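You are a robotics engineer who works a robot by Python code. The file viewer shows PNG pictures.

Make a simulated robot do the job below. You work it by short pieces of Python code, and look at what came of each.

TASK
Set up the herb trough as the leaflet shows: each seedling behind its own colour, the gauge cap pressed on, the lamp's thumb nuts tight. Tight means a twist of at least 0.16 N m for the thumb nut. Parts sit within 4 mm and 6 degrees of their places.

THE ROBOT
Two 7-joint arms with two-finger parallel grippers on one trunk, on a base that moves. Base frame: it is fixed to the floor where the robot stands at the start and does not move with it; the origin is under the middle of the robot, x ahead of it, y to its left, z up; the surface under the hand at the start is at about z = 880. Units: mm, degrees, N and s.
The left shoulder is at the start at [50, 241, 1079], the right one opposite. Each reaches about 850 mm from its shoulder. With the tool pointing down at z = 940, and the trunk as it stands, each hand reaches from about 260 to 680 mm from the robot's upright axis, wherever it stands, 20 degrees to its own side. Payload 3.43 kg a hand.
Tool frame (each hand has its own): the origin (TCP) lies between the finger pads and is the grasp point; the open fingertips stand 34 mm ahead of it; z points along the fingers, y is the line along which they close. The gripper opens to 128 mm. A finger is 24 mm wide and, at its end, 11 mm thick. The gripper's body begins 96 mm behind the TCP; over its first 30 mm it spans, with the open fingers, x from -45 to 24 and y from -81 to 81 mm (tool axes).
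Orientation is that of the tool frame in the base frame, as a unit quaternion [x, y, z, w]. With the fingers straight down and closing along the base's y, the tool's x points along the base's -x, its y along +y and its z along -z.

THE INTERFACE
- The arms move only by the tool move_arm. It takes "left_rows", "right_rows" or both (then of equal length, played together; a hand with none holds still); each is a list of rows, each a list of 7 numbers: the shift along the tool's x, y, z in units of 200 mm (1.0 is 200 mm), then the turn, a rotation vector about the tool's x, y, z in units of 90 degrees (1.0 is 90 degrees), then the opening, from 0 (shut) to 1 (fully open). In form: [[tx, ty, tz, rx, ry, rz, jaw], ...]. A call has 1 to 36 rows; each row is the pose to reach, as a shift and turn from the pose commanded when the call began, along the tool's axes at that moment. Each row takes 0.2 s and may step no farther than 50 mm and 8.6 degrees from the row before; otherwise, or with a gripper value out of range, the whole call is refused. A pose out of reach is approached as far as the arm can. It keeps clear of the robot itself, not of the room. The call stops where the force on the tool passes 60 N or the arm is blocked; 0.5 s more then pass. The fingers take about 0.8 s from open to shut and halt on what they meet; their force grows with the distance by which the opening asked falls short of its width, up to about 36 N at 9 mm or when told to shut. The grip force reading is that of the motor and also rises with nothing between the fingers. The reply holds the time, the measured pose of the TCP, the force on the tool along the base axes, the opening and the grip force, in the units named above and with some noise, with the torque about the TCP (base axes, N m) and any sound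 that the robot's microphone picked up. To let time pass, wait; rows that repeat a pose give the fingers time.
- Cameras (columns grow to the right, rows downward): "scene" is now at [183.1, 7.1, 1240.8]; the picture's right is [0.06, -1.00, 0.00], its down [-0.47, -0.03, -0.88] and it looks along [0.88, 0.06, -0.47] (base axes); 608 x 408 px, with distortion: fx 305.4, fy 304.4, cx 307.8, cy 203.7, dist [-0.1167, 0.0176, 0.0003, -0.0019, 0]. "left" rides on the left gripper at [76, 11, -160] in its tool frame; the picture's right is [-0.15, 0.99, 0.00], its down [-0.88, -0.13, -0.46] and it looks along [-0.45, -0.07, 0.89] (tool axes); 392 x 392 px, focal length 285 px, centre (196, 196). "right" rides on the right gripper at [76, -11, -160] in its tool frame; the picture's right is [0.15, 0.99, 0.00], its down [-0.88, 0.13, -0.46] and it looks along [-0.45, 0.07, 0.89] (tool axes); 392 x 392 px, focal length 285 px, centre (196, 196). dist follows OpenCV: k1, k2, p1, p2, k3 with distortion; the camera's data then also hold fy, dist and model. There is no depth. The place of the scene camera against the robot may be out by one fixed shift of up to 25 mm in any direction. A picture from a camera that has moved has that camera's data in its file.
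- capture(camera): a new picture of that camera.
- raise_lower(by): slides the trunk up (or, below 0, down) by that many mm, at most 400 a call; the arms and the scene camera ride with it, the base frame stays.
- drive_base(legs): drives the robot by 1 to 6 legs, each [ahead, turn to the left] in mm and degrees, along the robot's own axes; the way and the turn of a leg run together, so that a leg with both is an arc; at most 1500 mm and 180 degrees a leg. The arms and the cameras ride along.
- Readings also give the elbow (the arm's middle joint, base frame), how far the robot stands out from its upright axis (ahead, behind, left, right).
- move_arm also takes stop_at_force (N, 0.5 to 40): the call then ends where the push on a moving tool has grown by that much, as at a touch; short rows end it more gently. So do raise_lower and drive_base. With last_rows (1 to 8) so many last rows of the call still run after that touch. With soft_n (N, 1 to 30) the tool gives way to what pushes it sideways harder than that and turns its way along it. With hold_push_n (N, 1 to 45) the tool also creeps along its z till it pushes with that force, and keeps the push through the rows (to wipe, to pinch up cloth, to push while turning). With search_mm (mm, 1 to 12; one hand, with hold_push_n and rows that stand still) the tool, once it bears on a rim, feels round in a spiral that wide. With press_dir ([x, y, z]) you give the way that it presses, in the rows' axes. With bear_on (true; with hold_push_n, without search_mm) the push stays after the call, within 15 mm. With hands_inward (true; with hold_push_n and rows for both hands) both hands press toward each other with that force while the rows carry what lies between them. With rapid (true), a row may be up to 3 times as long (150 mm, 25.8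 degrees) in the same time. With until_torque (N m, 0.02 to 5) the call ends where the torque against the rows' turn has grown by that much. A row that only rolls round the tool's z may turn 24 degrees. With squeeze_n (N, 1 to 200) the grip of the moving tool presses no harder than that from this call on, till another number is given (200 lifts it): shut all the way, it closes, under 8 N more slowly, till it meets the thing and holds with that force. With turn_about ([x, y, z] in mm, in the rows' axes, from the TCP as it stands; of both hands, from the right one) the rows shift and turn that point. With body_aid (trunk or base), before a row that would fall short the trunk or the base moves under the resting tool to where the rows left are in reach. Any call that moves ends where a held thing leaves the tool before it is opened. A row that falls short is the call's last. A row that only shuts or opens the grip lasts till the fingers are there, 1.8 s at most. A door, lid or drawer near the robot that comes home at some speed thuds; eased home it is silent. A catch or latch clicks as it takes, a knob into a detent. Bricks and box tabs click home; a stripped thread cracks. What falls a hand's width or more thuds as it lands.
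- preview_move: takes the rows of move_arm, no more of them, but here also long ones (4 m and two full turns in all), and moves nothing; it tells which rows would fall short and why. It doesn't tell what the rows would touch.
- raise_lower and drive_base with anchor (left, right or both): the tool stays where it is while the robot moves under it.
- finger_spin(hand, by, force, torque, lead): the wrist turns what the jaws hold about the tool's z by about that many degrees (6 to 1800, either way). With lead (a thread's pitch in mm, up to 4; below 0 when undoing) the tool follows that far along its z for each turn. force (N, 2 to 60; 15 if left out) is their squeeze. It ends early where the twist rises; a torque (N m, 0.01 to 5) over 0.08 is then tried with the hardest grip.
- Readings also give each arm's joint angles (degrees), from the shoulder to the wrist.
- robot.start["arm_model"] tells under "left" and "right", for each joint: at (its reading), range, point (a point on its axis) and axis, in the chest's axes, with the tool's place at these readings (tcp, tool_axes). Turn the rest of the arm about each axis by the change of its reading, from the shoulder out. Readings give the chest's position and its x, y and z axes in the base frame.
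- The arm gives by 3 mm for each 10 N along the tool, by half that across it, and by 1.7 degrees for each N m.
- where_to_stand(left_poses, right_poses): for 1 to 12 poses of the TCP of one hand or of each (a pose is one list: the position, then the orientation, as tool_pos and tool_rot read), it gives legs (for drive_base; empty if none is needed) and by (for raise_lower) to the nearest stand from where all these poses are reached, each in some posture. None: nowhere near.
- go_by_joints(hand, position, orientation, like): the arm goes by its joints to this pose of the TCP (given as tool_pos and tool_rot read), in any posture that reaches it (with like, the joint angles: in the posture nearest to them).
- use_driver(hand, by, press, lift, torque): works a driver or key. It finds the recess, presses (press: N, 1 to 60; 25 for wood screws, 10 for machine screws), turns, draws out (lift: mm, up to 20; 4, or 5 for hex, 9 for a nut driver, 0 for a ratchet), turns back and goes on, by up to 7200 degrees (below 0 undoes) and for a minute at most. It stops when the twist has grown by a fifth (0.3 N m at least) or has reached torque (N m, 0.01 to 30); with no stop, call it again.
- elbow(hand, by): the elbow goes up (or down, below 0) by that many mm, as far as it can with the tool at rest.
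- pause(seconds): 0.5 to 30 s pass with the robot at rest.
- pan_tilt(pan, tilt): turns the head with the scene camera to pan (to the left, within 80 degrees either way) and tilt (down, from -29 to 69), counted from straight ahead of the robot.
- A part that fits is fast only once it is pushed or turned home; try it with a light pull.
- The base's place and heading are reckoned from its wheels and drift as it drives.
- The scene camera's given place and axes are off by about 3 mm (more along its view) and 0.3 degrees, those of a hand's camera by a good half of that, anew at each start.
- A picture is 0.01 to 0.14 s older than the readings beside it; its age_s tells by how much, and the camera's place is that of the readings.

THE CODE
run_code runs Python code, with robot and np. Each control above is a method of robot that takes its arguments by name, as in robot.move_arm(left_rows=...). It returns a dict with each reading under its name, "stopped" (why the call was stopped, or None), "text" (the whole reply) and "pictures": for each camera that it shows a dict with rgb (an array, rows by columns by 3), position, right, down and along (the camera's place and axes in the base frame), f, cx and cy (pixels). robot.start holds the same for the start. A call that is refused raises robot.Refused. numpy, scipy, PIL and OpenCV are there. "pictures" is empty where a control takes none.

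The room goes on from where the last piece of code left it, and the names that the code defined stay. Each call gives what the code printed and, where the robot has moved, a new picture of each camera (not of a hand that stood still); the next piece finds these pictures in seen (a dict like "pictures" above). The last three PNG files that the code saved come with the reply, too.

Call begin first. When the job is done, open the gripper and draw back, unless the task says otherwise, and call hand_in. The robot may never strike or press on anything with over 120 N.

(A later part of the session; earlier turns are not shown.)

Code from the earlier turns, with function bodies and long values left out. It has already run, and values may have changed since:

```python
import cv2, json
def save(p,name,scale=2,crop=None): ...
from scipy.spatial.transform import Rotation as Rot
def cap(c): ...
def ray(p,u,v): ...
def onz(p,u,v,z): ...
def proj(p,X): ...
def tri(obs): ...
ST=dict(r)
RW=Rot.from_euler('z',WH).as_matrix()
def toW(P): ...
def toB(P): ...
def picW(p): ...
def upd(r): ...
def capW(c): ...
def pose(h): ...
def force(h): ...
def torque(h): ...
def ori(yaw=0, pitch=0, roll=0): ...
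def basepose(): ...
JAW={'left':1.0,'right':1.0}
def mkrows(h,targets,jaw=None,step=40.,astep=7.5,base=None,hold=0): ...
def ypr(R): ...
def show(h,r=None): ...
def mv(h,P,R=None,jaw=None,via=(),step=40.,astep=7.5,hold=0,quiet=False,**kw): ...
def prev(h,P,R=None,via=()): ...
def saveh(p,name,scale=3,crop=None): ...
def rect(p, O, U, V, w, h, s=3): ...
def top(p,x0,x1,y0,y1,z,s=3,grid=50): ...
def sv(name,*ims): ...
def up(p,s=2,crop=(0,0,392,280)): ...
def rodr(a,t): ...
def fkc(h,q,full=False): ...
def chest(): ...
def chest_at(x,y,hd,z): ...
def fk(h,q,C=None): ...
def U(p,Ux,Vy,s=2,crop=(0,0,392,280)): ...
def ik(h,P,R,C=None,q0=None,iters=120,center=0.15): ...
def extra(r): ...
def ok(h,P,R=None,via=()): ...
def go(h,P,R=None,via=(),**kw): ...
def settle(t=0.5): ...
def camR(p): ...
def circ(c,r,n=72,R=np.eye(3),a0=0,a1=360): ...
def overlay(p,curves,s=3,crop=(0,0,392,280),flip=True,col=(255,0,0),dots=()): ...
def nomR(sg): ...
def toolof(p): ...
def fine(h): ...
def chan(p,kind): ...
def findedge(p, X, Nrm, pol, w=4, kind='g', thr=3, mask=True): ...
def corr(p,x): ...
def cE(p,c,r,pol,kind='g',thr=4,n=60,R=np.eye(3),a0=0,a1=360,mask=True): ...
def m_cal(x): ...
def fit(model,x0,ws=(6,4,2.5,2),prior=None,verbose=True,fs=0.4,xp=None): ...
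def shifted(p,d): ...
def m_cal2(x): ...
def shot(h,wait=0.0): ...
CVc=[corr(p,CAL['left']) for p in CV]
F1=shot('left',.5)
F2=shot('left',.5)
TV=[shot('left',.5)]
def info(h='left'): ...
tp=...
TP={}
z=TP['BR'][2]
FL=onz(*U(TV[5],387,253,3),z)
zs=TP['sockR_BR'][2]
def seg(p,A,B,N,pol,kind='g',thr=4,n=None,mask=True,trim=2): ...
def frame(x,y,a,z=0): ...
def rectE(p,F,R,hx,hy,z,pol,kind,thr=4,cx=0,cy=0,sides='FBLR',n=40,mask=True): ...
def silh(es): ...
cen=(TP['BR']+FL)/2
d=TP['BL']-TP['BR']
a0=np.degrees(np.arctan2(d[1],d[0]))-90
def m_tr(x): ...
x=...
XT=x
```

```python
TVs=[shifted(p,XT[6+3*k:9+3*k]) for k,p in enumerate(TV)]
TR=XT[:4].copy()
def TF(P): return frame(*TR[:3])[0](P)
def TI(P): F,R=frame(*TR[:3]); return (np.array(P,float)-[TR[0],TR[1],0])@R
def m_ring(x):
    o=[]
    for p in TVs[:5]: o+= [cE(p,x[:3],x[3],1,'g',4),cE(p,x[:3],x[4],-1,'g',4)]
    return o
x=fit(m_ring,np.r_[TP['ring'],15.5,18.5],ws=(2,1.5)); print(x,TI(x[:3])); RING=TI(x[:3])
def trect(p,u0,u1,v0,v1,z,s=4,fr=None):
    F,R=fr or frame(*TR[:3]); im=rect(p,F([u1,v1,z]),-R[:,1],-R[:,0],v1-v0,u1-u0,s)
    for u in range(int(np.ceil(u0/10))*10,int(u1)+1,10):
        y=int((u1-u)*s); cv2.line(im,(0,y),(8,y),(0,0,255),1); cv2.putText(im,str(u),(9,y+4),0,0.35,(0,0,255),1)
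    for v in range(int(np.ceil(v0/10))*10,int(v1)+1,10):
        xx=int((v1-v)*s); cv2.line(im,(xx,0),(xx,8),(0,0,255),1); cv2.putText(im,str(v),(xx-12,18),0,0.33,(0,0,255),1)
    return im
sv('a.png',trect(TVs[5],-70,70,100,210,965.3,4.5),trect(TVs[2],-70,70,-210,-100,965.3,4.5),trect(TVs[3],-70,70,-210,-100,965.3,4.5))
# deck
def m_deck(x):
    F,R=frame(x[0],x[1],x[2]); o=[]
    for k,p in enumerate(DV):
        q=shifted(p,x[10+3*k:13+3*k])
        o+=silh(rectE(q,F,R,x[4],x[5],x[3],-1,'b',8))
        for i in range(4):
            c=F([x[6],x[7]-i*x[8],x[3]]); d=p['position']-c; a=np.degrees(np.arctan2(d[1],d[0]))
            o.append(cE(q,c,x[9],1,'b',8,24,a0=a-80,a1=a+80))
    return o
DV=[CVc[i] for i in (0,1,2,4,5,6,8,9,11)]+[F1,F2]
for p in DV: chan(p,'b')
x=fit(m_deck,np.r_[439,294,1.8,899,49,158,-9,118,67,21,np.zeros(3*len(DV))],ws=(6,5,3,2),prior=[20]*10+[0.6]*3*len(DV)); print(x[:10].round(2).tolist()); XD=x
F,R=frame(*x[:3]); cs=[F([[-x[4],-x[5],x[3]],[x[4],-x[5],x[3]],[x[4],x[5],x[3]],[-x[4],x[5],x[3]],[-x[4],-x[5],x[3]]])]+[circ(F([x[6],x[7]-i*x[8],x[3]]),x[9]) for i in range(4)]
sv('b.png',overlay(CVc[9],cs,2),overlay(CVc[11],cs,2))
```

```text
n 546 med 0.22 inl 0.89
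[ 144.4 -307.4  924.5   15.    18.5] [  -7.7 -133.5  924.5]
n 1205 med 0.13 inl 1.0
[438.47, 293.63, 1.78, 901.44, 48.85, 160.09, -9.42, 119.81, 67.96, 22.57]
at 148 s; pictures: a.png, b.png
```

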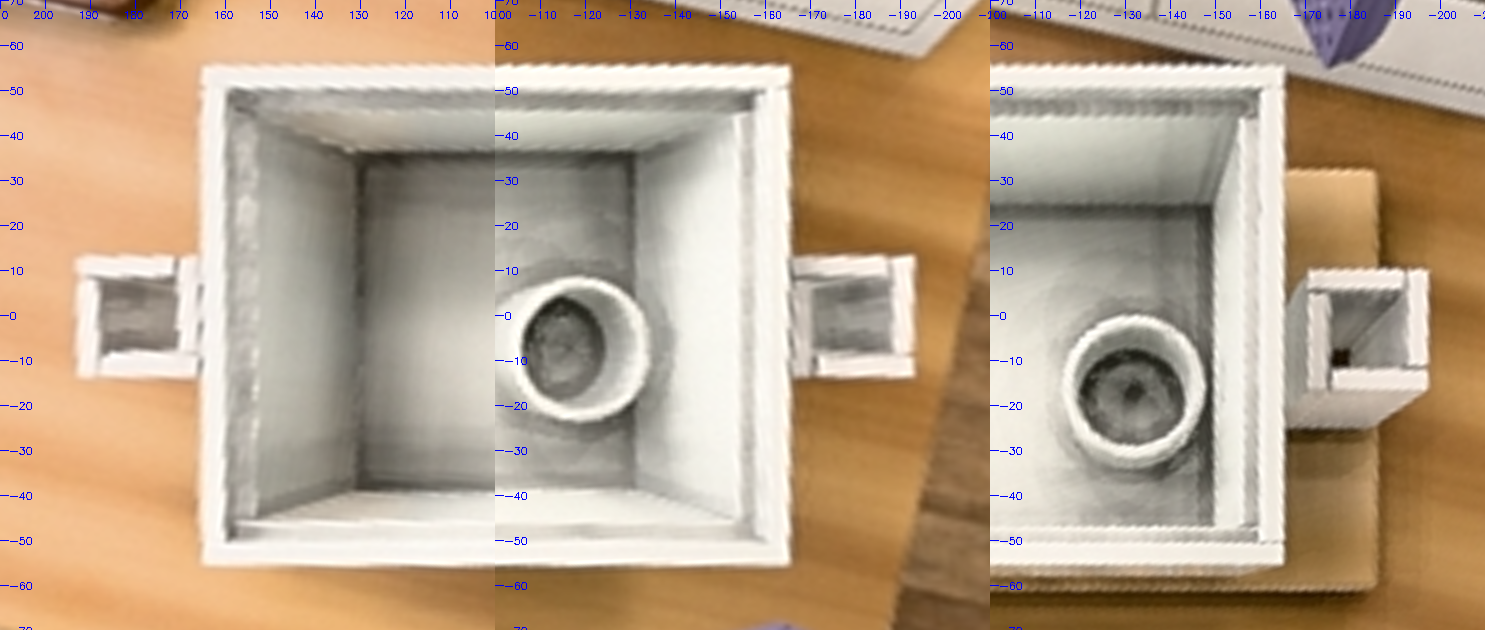

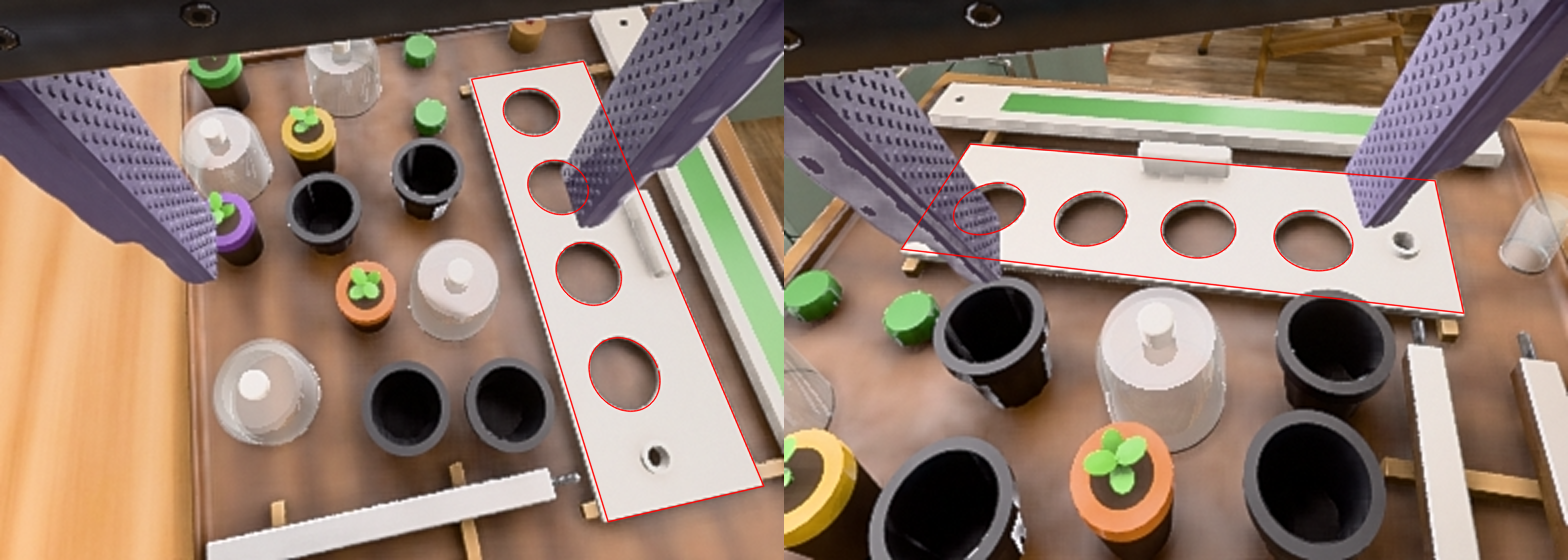

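```python
def gj(h,P,R,like=None):
    kw={} if like is None else dict(like=[float(v) for v in like])
    r=upd(robot.go_by_joints(hand=h,position=[float(v) for v in toB(P)],orientation=[float(v) for v in Rot.from_matrix(RW@R).as_quat()],**kw)); show(h,r); extra(r); info(h); return r
go('left',[190,40,1090],ori(50,0)); info()
q,e,mg,el=ik('left',[190,40,1090],ori(50,0),q0=[100,88,-100,120,-70,100,-60]); print(q,e,mg,el)
print(ik('left',[442.6,492.2,975],ori(40,22),q0=[76,108,-86,56,-81,85,-118]))
print(ik('left',[144,-307,990],ori(-60,22),q0=[105,16,-100,78,-75,87,-130]))
print(ik('left',[144,-307,990],ori(-60,22),q0=[-54,140,57,91,-60,79,-140]))
```

```text
left P [ 190.2   41.2 1087.7] ypr [50.2 -0.1 -0. ] F [0.1 0.5 0. ] T [0.0, -0.02, 0.01] w 127.9 gf 0.1 | stop: None
  q [-57.6, 84.0, 88.1, 127.4, -73.1, 115.7, -42.3] elbow [ 159.3  309.8 1192.1]
[ 54.5 102.1 -30.6 127.  -69.1 104.8 -46.6] 2.811353220783712e-13 10.178596791819345 [ 138.2  324.1 1242.4]
(array([  69.9,  114.5,  -88.8,   54.5,  -85.7,   62.5, -145.2]), np.float64(2.657412956013166e-13), np.float64(26.78954210129214), array([  84.4,  369. , 1234.7]))
(array([  98.5,   43.3,  -98.1,  109.5, -104.1,   74.5, -119.1]), np.float64(2.5252987307773844e-13), np.float64(34.51201391684941), array([ 220.9,   44. , 1228.9]))
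(array([ -56.9,  145.3,   50.5,  109.5,  -90.7,   53.1, -116. ]), np.float64(1.0412119236164724e-13), np.float64(1.7122306902016078), array([ 188. ,   30.2, 1329.9]))
at 152 s; pictures: scene, left
```

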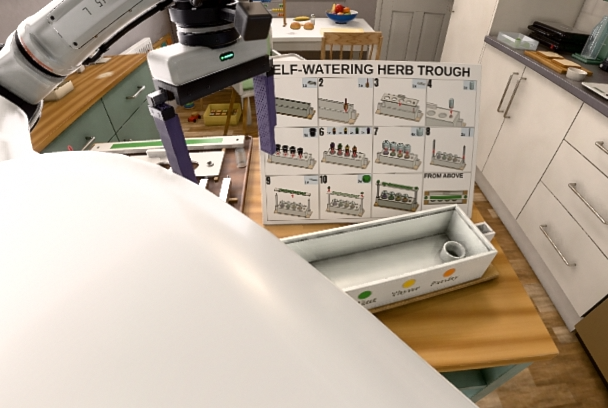

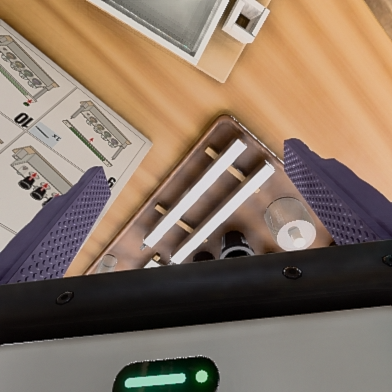

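```python
gj('left',[215,45,1075],ori(50,0),like=[95,90,-70,122,-72,108,-45])
go('left',[330,330,1060],ori(45,15)); info()
FP=np.array([442.6,492.2]); Rf=ori(42,22)
tgt=np.r_[FP,958]-Rf[:,2]*22   # rod passes 22 mm ahead of the TCP at z 958
go('left',tgt+[0,0,45],Rf,jaw=0.4); info()
F3=shot('left',.5)
def cyl(c,r,z0,z1): return [circ([c[0],c[1],z0],r),circ([c[0],c[1],z1],r)]
sv('a.png',overlay(F3,cyl(FP,13,887,912)+[np.array([np.r_[FP,965.7]])],4,(100,40,300,240)))
```

```text
left P [ 214.1   43.9 1074.9] ypr [49.8  0.1 -0.2] F [ 0.4 -0.1  0.3] T [-0.02, -0.02, 0.01] w 127.9 gf 0.1 | stop: None
  q [-67.6, 81.6, 90.4, 125.3, -79.5, 110.2, -49.5] elbow [ 147.5  316.9 1204.8]
Traceback (most recent call last):
  File "code33", line 3, in <module>
    go('left',[330,330,1060],ori(45,15)); info()
    ~~^^^^^^^^^^^^^^^^^^^^^^^^^^^^^^^^^^
  File "code20", line 12, in go
    if not g: raise RuntimeError('not in reach: '+t)
              ^^^^^^^^^^^^^^^^^^^^^^^^^^^^^^^^^^^^^^
RuntimeError: not in reach: left hand would fall short: row 2, 3, 4, 5, 6, 7 (row 2: joint 1, 6 at its end (1 is at the shoulder); short by 11.0 mm and 1.0 degrees; another posture of the arm reaches the last pose; with body_aid the robot looks for a place from which the rows are in reach)
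at 157 s; pictures: scene, left
```

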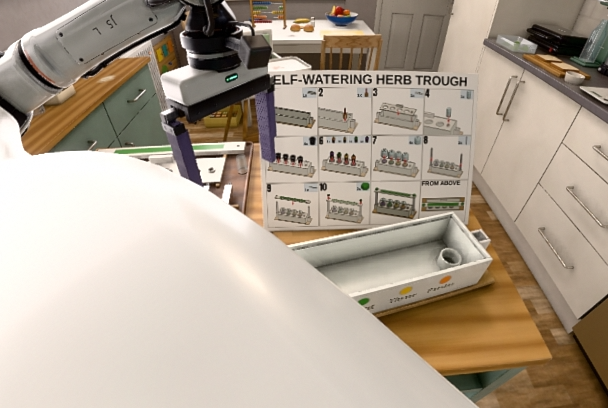

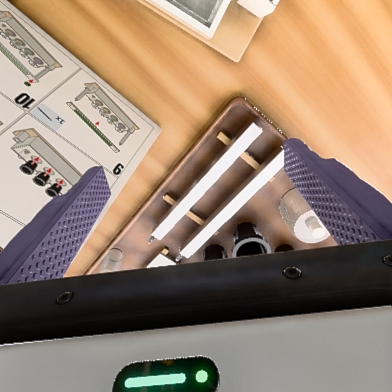

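```python
print(chest()[0],basepose(),ST['trunk travel left (down, up)'])
q,e,mg,el=ik('left',[300,250,1080],ori(45,10),q0=[60,120,-65,100,-75,90,-100]); print(q,e,mg,el)
gj('left',[300,250,1080],ori(45,10),like=q)
print(chest()[0],basepose())
```

```text
[-300.2    0.1 1213.8] (np.float64(-299.42111432362987), np.float64(-2.8924552193263353), np.float64(-52.0)) [-385.0, 16.0]
[ 57.3 131.3 -60.5 110.5 -79.   84.6 -98.2] 1.2396761108559422e-13 15.665796045008022 [  17.5  382.2 1325.7]
left P [ 299.9  249.4 1079.3] ypr [45.  10.1  0. ] F [0.1 0.  0.1] T [0.04, -0.01, -0.02] w 127.9 gf 0.0 | stop: None
  q [55.8, 131.8, -60.4, 110.3, -78.4, 83.4, -98.6] elbow [  17.5  378.6 1333.9]
[-300.1    0.1 1214. ] (np.float64(-299.42111432362987), np.float64(-2.8924552193263353), np.float64(-52.0))
at 162 s; pictures: scene, left
```

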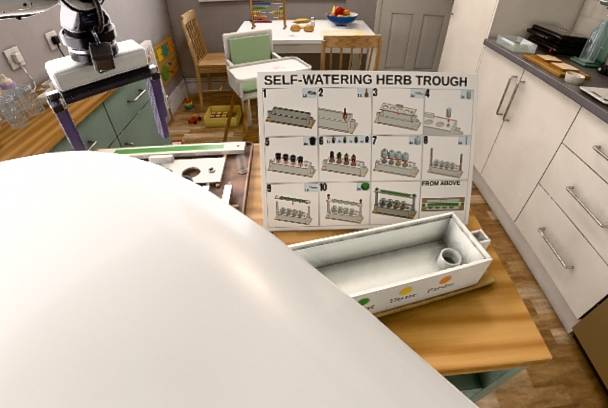

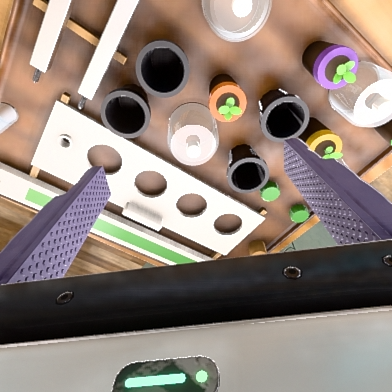

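```python
FINE={}
def upd(r):
    for k,v in r.items():
        if k!='pictures': ST[k]=v
    for h in('left','right'):
        if h in r.get('pictures',{}):
            q=picW(r['pictures'][h]); q['cam']=h; FINE[h]=toolof(q)
        elif h+'_tool_pos' in r: FINE.pop(h,None)
    return r
def rawpose(h): return toW(ST[h+'_tool_pos']), RW.T@Rot.from_quat(ST[h+'_tool_rot']).as_matrix()
def pose(h):
    if h not in FINE: upd(robot.capture(camera=h))
    return FINE[h]
FINE.clear()
FP=np.array([442.6,492.2]); Rf=ori(42,22)
tgt=np.r_[FP,958]-Rf[:,2]*22   # rod passes 22 mm ahead of the TCP at z 958
r=go('left',tgt+[0,0,45],Rf,jaw=0.4); info(); print(r['pictures'].keys(),tgt)
F3=shot('left',.5)
def cyl(c,r,z0,z1): return [circ([c[0],c[1],z0],r),circ([c[0],c[1],z1],r)]
sv('a.png',overlay(F3,cyl(FP,13,887,912)+[np.array([np.r_[FP,965.7]])],4,(100,40,300,240)))
```

```text
left P [ 437.3  486.1 1024.4] ypr [42.1 21.8 -0. ] F [-0.6 -0.6  0.5] T [0.01, -0.01, 0.0] w 51.2 gf 0.0 | stop: None
  q [61.4, 117.1, -81.8, 58.0, -83.4, 64.5, -141.5] elbow [  78.2  366.6 1274.3]
dict_keys([]) [436.5 486.7 978.4]
at 164 s; pictures: scene, left, a.png
```

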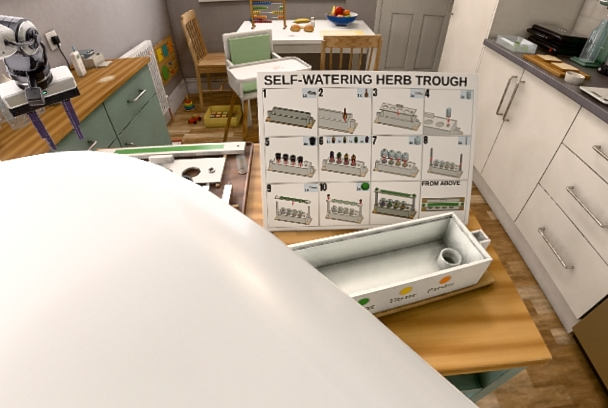

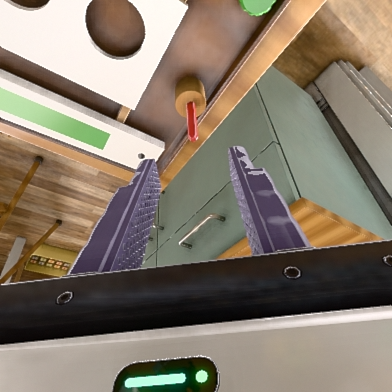

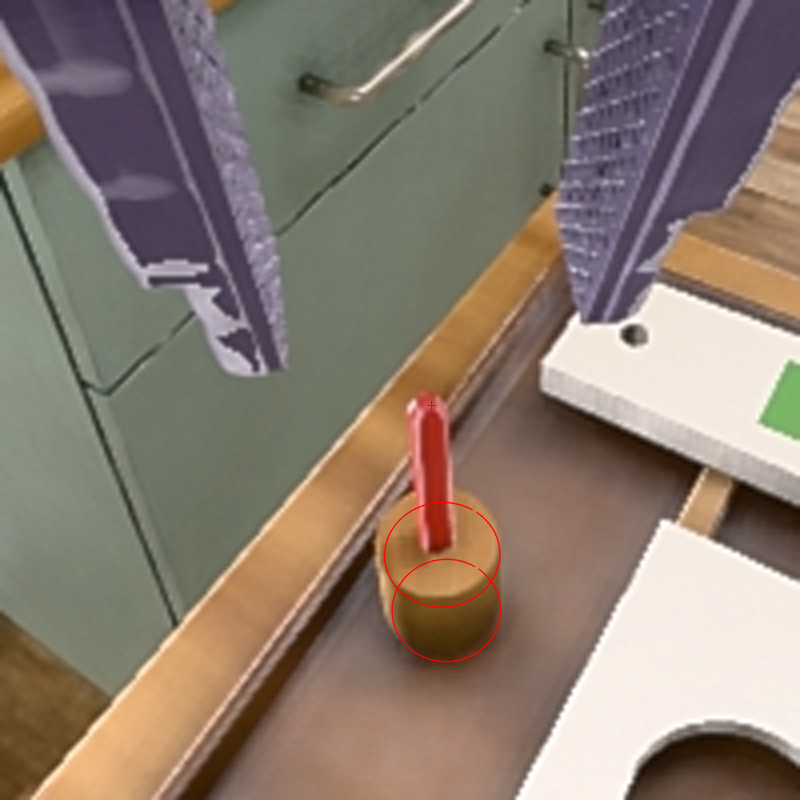

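```python
def sil(p,A,B,r,pol,kind='g',thr=4,n=14,mask=True,r2=None):
    A=np.array(A,float);B=np.array(B,float); ax=(B-A)/np.linalg.norm(B-A); v=p['position']-A; v-=ax*(v@ax); D=np.linalg.norm(v); v/=D; t=np.cross(ax,v); o=[]
    r2=r if r2 is None else r2
    for s in(1,-1):
        N=s*t*np.sqrt(1-(r/D)**2)+v*r/D
        o.append(seg(p,A+r*N,B+r2*N,N,pol,kind,thr,n=n,mask=mask,trim=0.01))
    return o
def facing(p,c):
    d=p['position']-np.array(c,float); return np.degrees(np.arctan2(d[1],d[0]))
def m_fl(x):
    o=[]
    for k,p in enumerate([F1,F2,F3]):
        p=shifted(p,x[6+3*k:9+3*k]); c=x[:2]; a=facing(p,[*c,900])
        o+=sil(p,[*c,935],[*c,958],x[2],-1,'rg',6,mask=False)
        o.append(cE(p,[*c,x[4]],x[3],-1,'g',3,20,a0=a-70,a1=a+70,mask=False))
        o.append(cE(p,[*c,x[5]],x[3],1,'b',3,20,a0=a-70,a1=a+70,mask=False))
    return o
x=fit(m_fl,np.r_[FP+[-.5,.8],4,13.5,914,887,np.zeros(9)],ws=(3,2),prior=[10]*6+[.5]*9); print(x.round(1)); XF=x
print(*tri([U(F1,387,127),U(F2,1245,176),U(F3,428,397,4,(100,40,300,240))]))
cs=cyl(x[:2],x[3],x[4],x[5])+cyl(x[:2],x[2],x[4],962)
sv('a.png',overlay(shifted(F3,x[12:15]),cs,6,(150,60,240,160)),overlay(shifted(F2,x[9:12]),cs,6,(120,110,210,210)))
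```

```text
n 195 med 0.15 inl 0.89
[443.9 495.    4.1  14.3 911.3 884.7   0.   -0.1  -0.    0.5   0.3   0.4  -0.5  -0.2  -0.3]
[443.7 493.5 964.3] [0.3, 1.0, 1.0]
at 164 s; pictures: a.png
```

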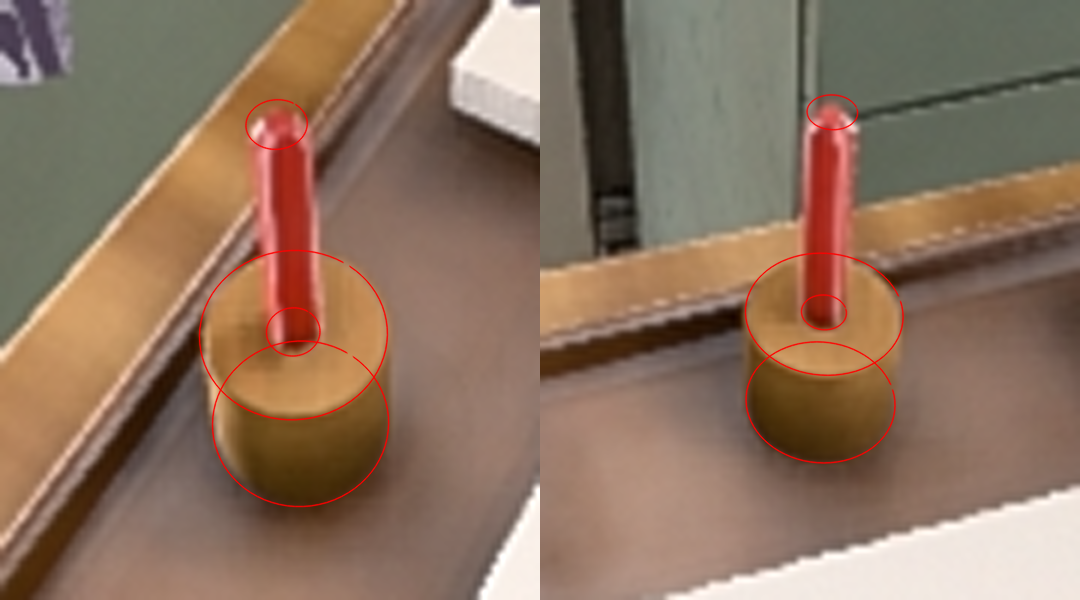

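```python
def grip(h,jaw,n=4,**kw):
    JAW[h]=jaw; r=upd(robot.move_arm(**{h+'_rows':[[0,0,0,0,0,0,jaw]]*n},**kw)); show(h,r); extra(r); return r
FP=np.array([443.8,494.5])
tgt=np.r_[FP,954]-Rf[:,2]*24
mv('left',tgt+[0,0,15],Rf,jaw=0.25,step=15)
mv('left',tgt,Rf,step=8,stop_at_force=5)
F4=shot('left')
grip('left',0.0,squeeze_n=15)
F5=shot('left')
PG=pose('left')
mv('left',PG[0]+[0,0,70],None,step=20)
F6=shot('left')
sv('a.png',*[up(p,3,(130,60,270,240)) for p in (F4,F5,F6)])
```

```text
left P [437.3 486.2 991.3] ypr [42.1 22.   0. ] F [ 0.4 -0.7 -0.5] T [-0.01, -0.0, 0.0] w 32.2 gf 0.1 | stop: None
left P [436.5 489.9 976. ] ypr [42.1 22.   0.1] F [-0.   0.3 -0.3] T [-0.03, -0.0, 0.02] w 32.2 gf 0.1 | stop: None
left P [437.6 490.7 976.1] ypr [41.7 22.  -0. ] F [-0.9 -0.4  0.7] T [-0.0, 0.01, 0.0] w 6.7 gf 20.2 | stop: None
left P [ 436.7  488.  1047. ] ypr [41.6 21.9  0.1] F [-0.9 -0.1  0.2] T [-0.01, -0.02, 0.0] w 6.7 gf 20.1 | stop: None
at 170 s; pictures: scene, left, a.png
```

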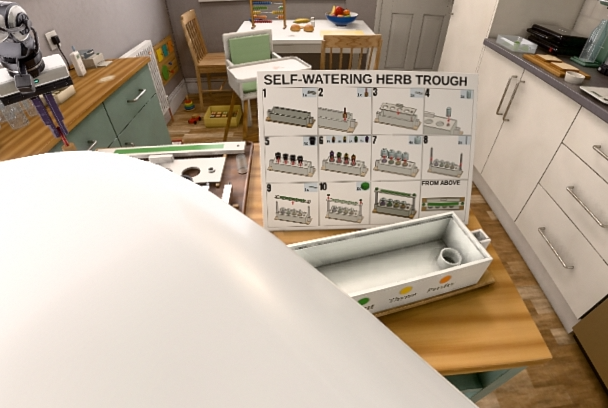

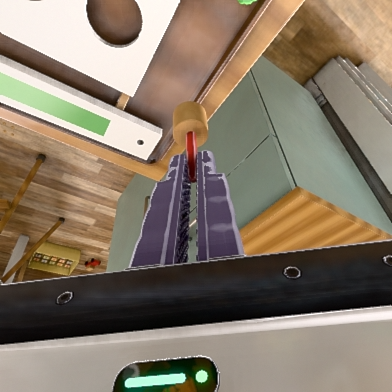

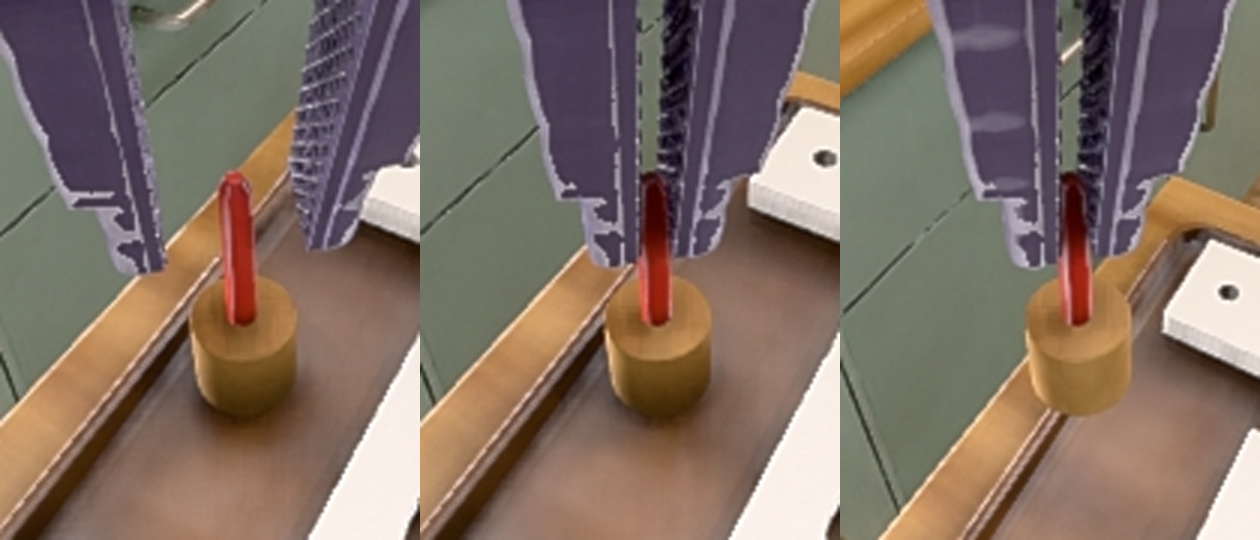

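```python
Pg,Rg=F5['tool']; HB=Rg.T@(np.r_[FP,885]-Pg); HA=Rg.T@[0,0,1]; print(HB,HA)
go('left',[330,230,1090],ori(25,22)); info()
def elbow(h,by):
    r=upd(robot.elbow(hand=h,by=float(by))); extra(r); info(h); return r
elbow('left',chest()[0][2]-toW(ST['left_elbow'])[2])
go('left',[270,110,1090],ori(10,22)); info()
```

```text
[27.4 -1.3 87.2] [-0.4 -0.  -0.9]
left P [ 330.   230.6 1088.6] ypr [25.1 22.  -0.1] F [ 0.1 -0.3  0.4] T [-0.02, 0.02, 0.0] w 6.7 gf 20.2 | stop: None
  q [55.1, 132.3, -58.5, 116.8, -88.8, 75.4, -109.3] elbow [  15.4  379.1 1335. ]
  q [92.9, 121.6, -72.5, 116.6, -103.6, 100.8, -112.3] elbow [  47.6  392.1 1209.9]
left P [ 270.4  111.2 1086.9] ypr [10.1 22.   0.3] F [ 0.2  0.1 -0.2] T [-0.0, 0.04, -0.01] w 6.7 gf 20.1 | stop: None
  q [89.2, 112.1, -68.5, 133.2, -97.7, 102.2, -100.2] elbow [  90.9  368.6 1224.1]
at 175 s; pictures: scene, left
```

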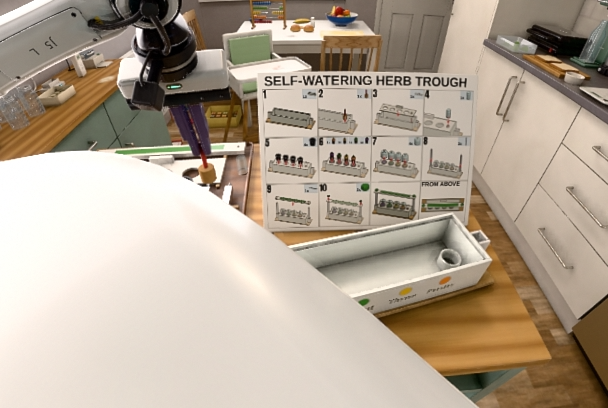

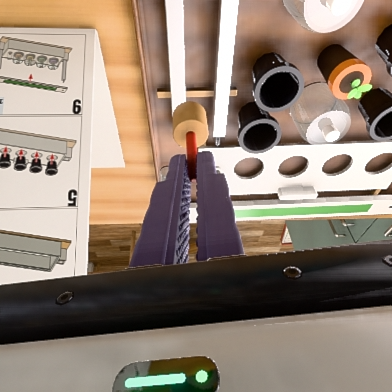

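```python
elbow('left',chest()[0][2]-toW(ST['left_elbow'])[2]-5)
go('left',[230,-10,1090],ori(-10,22)); info()
go('left',[190,-130,1090],ori(-35,22)); info()
Rp=ori(-70,22)
go('left',TF([RING[0],RING[1],985])-Rp@HB,Rp); info()
F7=shot('left',.5)
def held(p,P): return p['tool'][0]+np.array(P)@p['tool'][1].T
cs=[circ(TF(RING),15),circ(TF(RING),18.5),circ(held(F7,HB),14),circ(held(F7,HB+26*HA),14)]
sv('a.png',overlay(F7,cs,5,(120,30,280,200)))
```

```text
q [88.4, 111.4, -65.7, 132.2, -96.3, 103.7, -100.6] elbow [  95.4  367.  1214.5]
left P [ 230.6  -10.8 1091.8] ypr [-9.9 22.1 -0. ] F [-1.3 -0.4  0.1] T [-0.01, 0.01, 0.01] w 6.7 gf 20.7 | stop: None
  q [86.2, 90.7, -60.4, 135.6, -94.2, 106.3, -96.8] elbow [ 172.6  288.2 1213.1]
left P [ 190.2 -131.2 1090.2] ypr [-35.   22.3  -0. ] F [-0.3 -0.8  0. ] T [-0.05, 0.01, -0.01] w 6.7 gf 20.4 | stop: None
  q [84.8, 69.3, -61.5, 130.8, -98.2, 104.0, -105.9] elbow [ 223.4  183.5 1203.3]
left P [ 143.3 -299.5 1076.5] ypr [-70.2  21.6   0.1] F [-0.  -0.5  0.5] T [-0.01, -0.0, 0.04] w 6.7 gf 20.4 | stop: None
  q [84.0, 43.1, -66.4, 108.5, -103.6, 94.6, -136.7] elbow [ 221.2   42.9 1191. ]
at 181 s; pictures: scene, left, a.png
```

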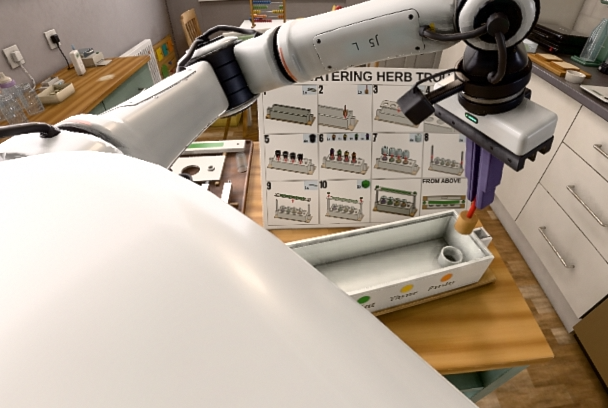

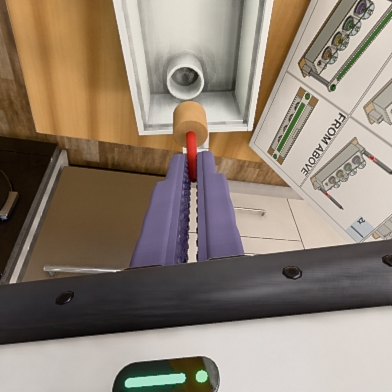

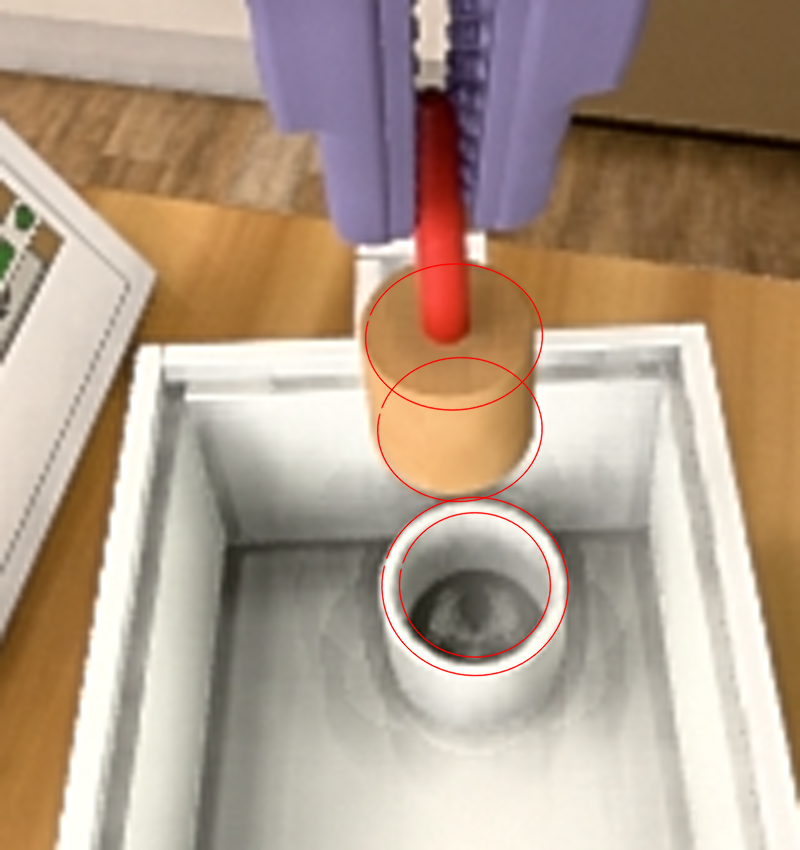

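```python
def m_h(x):
    b=HB+x[0]*np.array([0,1,0])+x[1]*np.cross([0,1,0],HA); o=[]
    for p in (F6,F7):
        Rt=p['tool'][1]; A=held(p,b); a=facing(p,A)
        o+=[cE(p,A,x[2],-1,'rb',4,20,a0=a-80,a1=a+80,mask=False)] if p is F7 else []
        o+=sil(p,held(p,b+30*HA),held(p,b+52*HA),4.1,-1,'rg',6,mask=False)
    o+=sil(F7,held(F7,b+3*HA),held(F7,b+20*HA),x[2],-1,'rb',6,mask=False)
    return o
x=fit(m_h,[1.3,0,14],ws=(3,2)); print(x.round(2).tolist(),np.cross([0,1,0],HA))
HB2=HB+x[0]*np.array([0,1,0])+0.6*x[1]*np.cross([0,1,0],HA)
mv('left',TF([RING[0],RING[1],929])-Rp@HB2,Rp,step=12,stop_at_force=4)
F8=shot('left',.5); s8=shot('scene')
print(TI(held(F8,HB2)),RING)
cs=[circ(TF(RING),15.3),circ(TF(RING),18.5),circ(held(F8,HB2),14),circ(held(F8,HB2+26*HA),14)]
sv('a.png',overlay(F8,cs,7,(140,60,240,180)),overlay(s8,[],10,(420,210,490,290),flip=False))
```

```text
n 104 med 0.23 inl 0.97
[1.16, 1.4, 13.87] [-0.9  0.   0.4]
left P [ 140.7 -300.2 1020.5] ypr [-70.   21.8  -0. ] F [0.2 0.2 0.1] T [-0.01, -0.01, -0.02] w 6.7 gf 20.3 | stop: None
[  -8.9 -133.5  929.2] [  -7.7 -133.5  924.5]
at 184 s; pictures: scene, left, a.png
```

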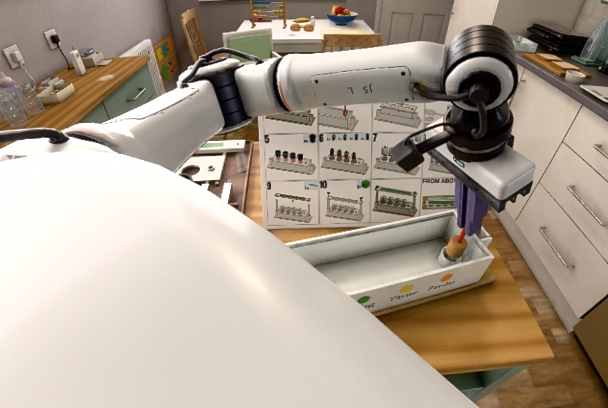

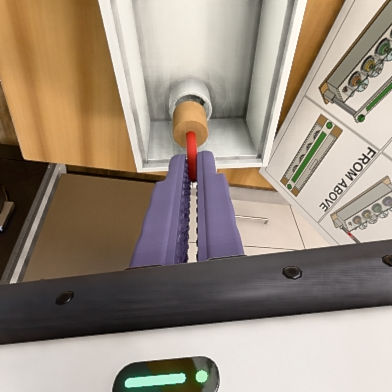

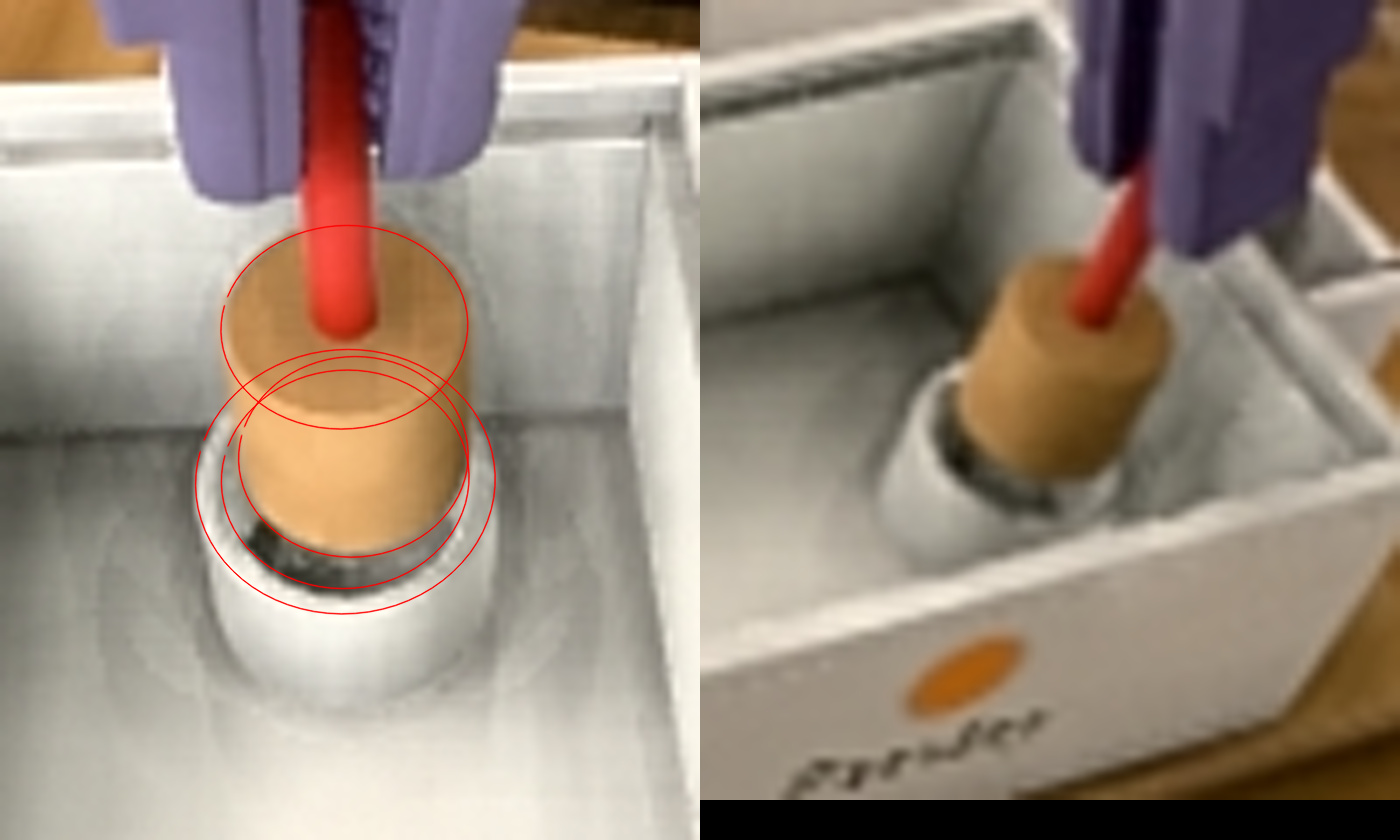

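```python
mv('left',TF([RING[0]+0.2,RING[1]+0.7,929])-Rp@HB2,Rp,quiet=True)
P,R=pose('left'); print(TI(P+R@HB2))
r=mv('left',TF([RING[0]+0.2,RING[1]+0.7,890])-Rp@HB2,Rp,step=3,stop_at_force=3)
F9=shot('left',.5); print(TI(held(F9,HB2)),force('left'))
cs=[circ(TF(RING),15.3),circ(TF(RING),18.5)]
sv('a.png',overlay(F9,cs,7,(140,80,240,200)),overlay(shot('scene'),[],10,(420,210,490,290),flip=False))
```

```text
[  -7.6 -134.8  928.9]
left P [ 141.8 -298.4 1011.7] ypr [-70.   22.1  -0.2] F [-0.7 -0.1 -0.1] T [-0.03, -0.0, -0.02] w 6.7 gf 19.9 | stop: stopped in row 5 (left hand): the force on the tool changed by as much as was asked; the commanded pose now lies on the row's line, as far along as the tool got
    ["stopped in row 5 (left hand): the force on the tool changed by as much as was asked; the commanded pose now lies on the row's line, as far along as the tool got"]
[  -7.6 -132.3  920.8] [-0.3 -0.  -0.3]
at 186 s; pictures: scene, left, a.png
```

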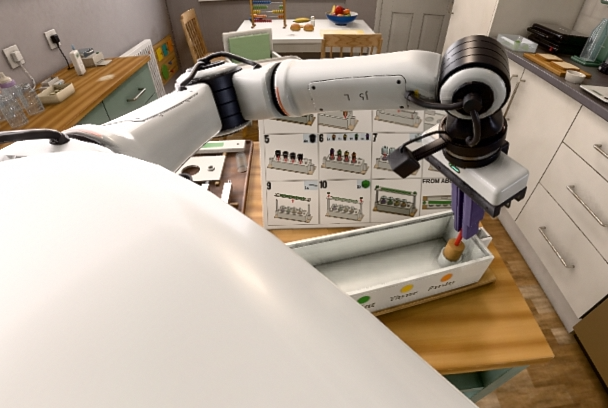

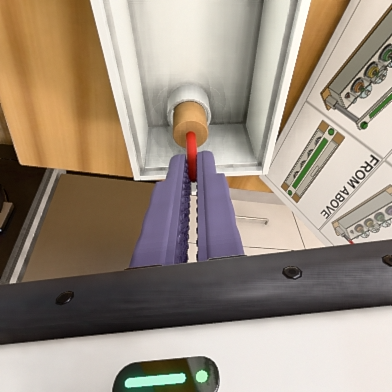

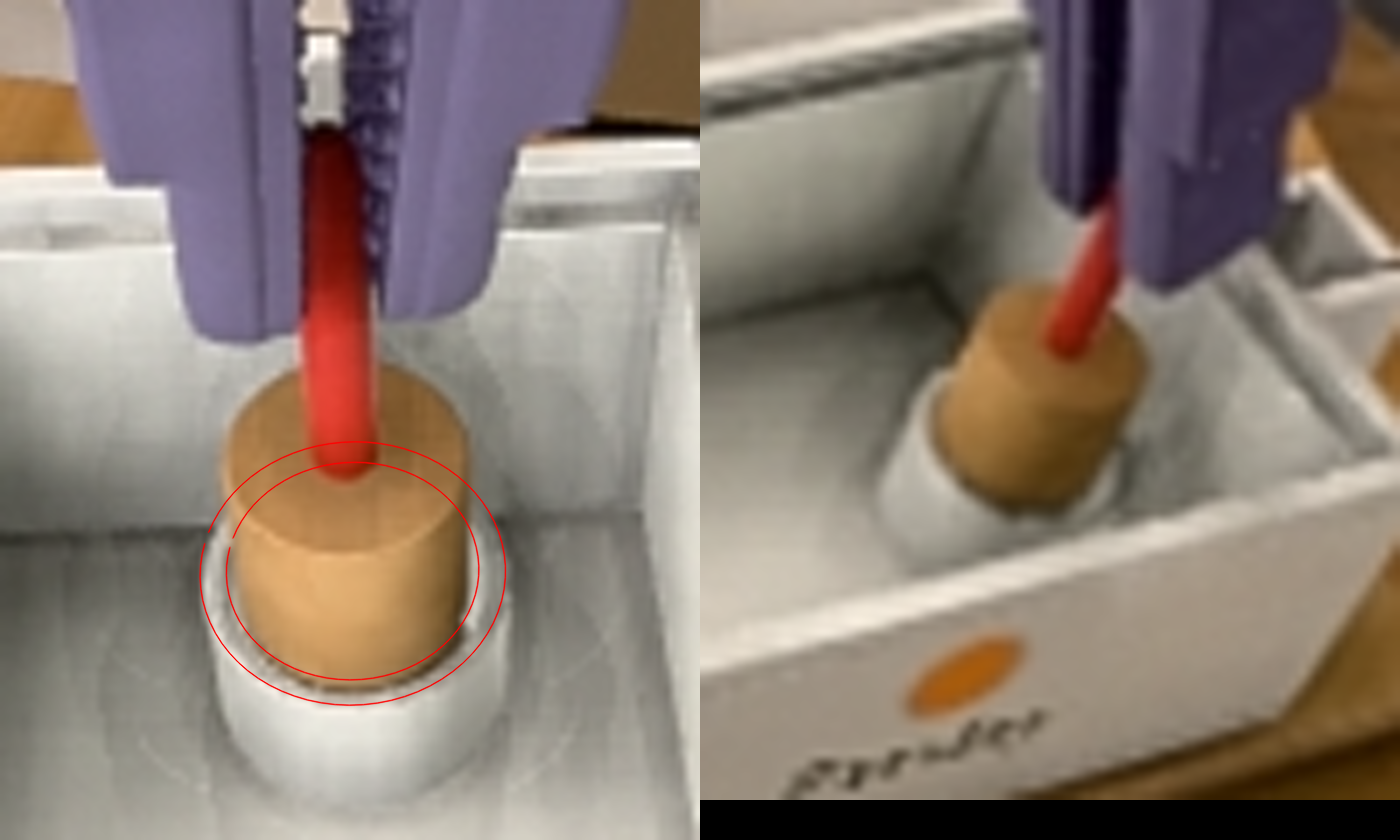

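```python
def extra(r):
    keys=('time_s','left_','right_','trunk travel','robot x','stands out','chest ','head pan','right joints allow','left joints allow','stops so far','stopped in')
    t=[l for l in r['text'].split('\n') if not l.startswith(keys)]
    if t: print('   ',t)
def show(h,r=None):
    P,R=pose(h); s=None if r is None or not r['stopped'] else r['stopped'].split('; the commanded')[0]
    print(h,'P',P,'ypr',ypr(R),'F',force(h),'T',np.round(torque(h),2).tolist(),'w',ST[h+'_grip_width'],'gf',ST[h+'_gripper_force'],'| stop:',s)
def rel(h,d,n=1,jaw=None,hold=0,quiet=False,**kw):
    # shift by d (W frame) from the commanded pose
    P,R=pose(h); d=R.T@np.array(d,float)/200
    if jaw is not None: JAW[h]=jaw
    rows=[[float(v) for v in d*(i+1)/n]+[0,0,0,JAW[h]] for i in range(n)]; rows+=[rows[-1]]*hold
    r=upd(robot.move_arm(**{h+'_rows':rows},**kw))
    if not quiet or r['stopped']: show(h,r)
    extra(r); return r
r=rel('left',[-0.5,-0.5,-30],12,stop_at_force=4)
F9=shot('left',.5); print(TI(held(F9,HB2)),force('left'))
sv('a.png',overlay(F9,cs,7,(140,80,240,200)),overlay(shot('scene'),[],10,(420,210,490,290),flip=False))
```

```text
left P [ 142.5 -299.7  990.4] ypr [-69.9  21.9  -0.1] F [-0.4 -0.3  0.3] T [0.01, 0.02, -0.02] w 6.7 gf 20.2 | stop: stopped in row 10 (left hand): the force on the tool changed by as much as was asked
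[  -7.2 -133.6  899.3] [-0.2  0.6  0.6]
at 189 s; pictures: scene, left, a.png
```

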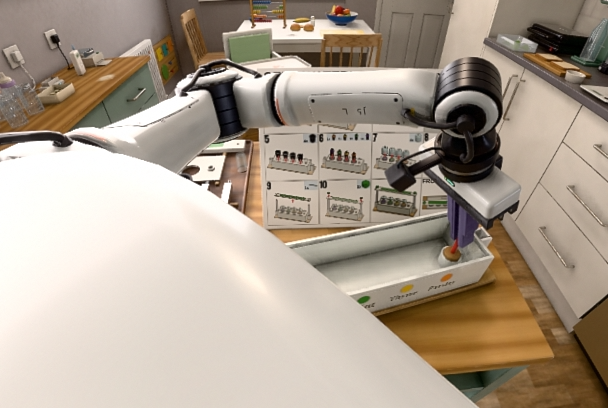

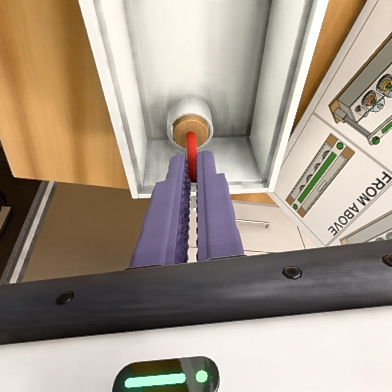

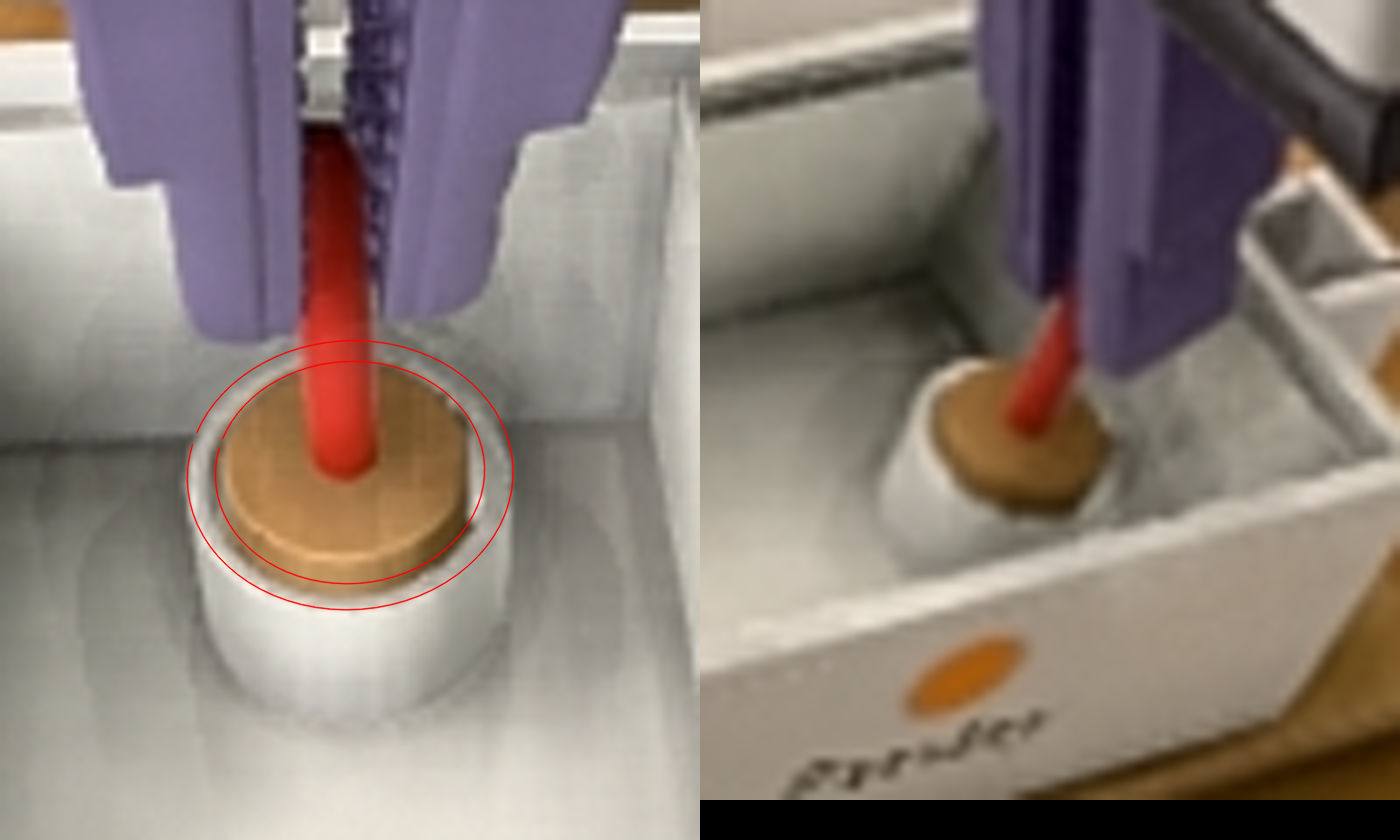

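```python
r=rel('left',[0,0,-2],2,hold=3)
P,R=pose('left'); print(TI(P+R@HB2))
```

```text
left P [ 142.5 -299.7  990.4] ypr [-69.9  22.   -0.1] F [ 0.1 -0.2  3.5] T [0.04, -0.05, 0.02] w 6.7 gf 20.4 | stop: None
[  -7.2 -133.7  899.2]
at 191 s; pictures: scene
```

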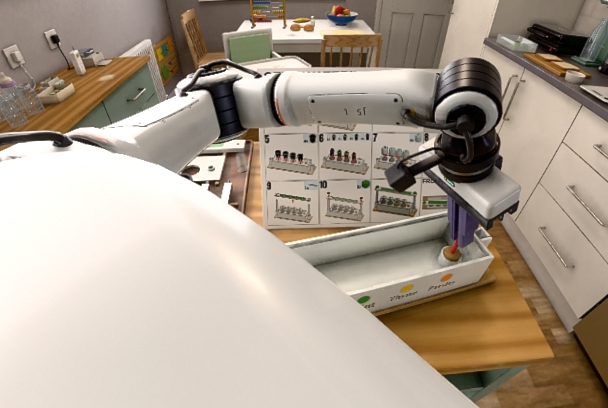

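```python
rel('left',[0,0,1.5],1)
grip('left',0.15)
rel('left',[0,0,70],5)
grip('left',1.0,4)
G1=shot('left',.5)
go('left',[150,-270,1050],ori(20,0)); G2=shot('left',.5); info()
go('left',[135,-260,1050],ori(103,0)); G3=shot('left',.5); info()
c=TF([RING[0],RING[1],0])
sv('a.png',*[overlay(p,cyl(c,14,928,928)+cyl(c,4,928,973),5,tuple(int(v) for v in np.r_[np.clip(proj(p,[c[0],c[1],950])[0]-50,0,292),np.clip(proj(p,[c[0],c[1],950])[0]-50,0,292)+100])) for p in (G1,G2,G3)])
```

```text
left P [ 142.5 -299.8  990.4] ypr [-69.9  22.   -0.1] F [ 0.2 -0.2  1.9] T [-0.02, -0.03, -0.03] w 6.7 gf 20.5 | stop: None
left P [ 143.3 -299.5  990.5] ypr [-69.9  22.1  -0. ] F [0.2 0.3 0.7] T [0.03, -0.01, 0.01] w 18.6 gf 0.1 | stop: None
left P [ 141.4 -299.2 1061.1] ypr [-70.   22.   -0.1] F [0.4 0.  0.5] T [0.01, -0.01, -0.06] w 18.6 gf 0.1 | stop: None
left P [ 141.7 -299.6 1060.6] ypr [-69.9  22.   -0.1] F [-0.4 -0.   0.1] T [-0.0, 0.02, 0.04] w 128.1 gf 0.1 | stop: None
left P [ 149.8 -268.9 1050.1] ypr [20.2  0.2 -0.1] F [-0.6 -0.3  0.4] T [0.01, 0.02, -0.02] w 128.1 gf 0.1 | stop: None
  q [89.5, 38.2, -76.2, 93.2, -90.0, 103.5, -53.1] elbow [ 216.3   14.8 1217.3]
left P [ 135.7 -259.2 1052. ] ypr [103.2  -0.1  -0.1] F [ 0.6 -0.7 -0.7] T [-0.03, -0.04, -0.02] w 128.1 gf 0.0 | stop: None
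  q [93.1, 39.8, -80.9, 97.3, -86.2, 100.7, 33.0] elbow [ 218.    22.3 1230.8]
at 203 s; pictures: scene, left, a.png
```

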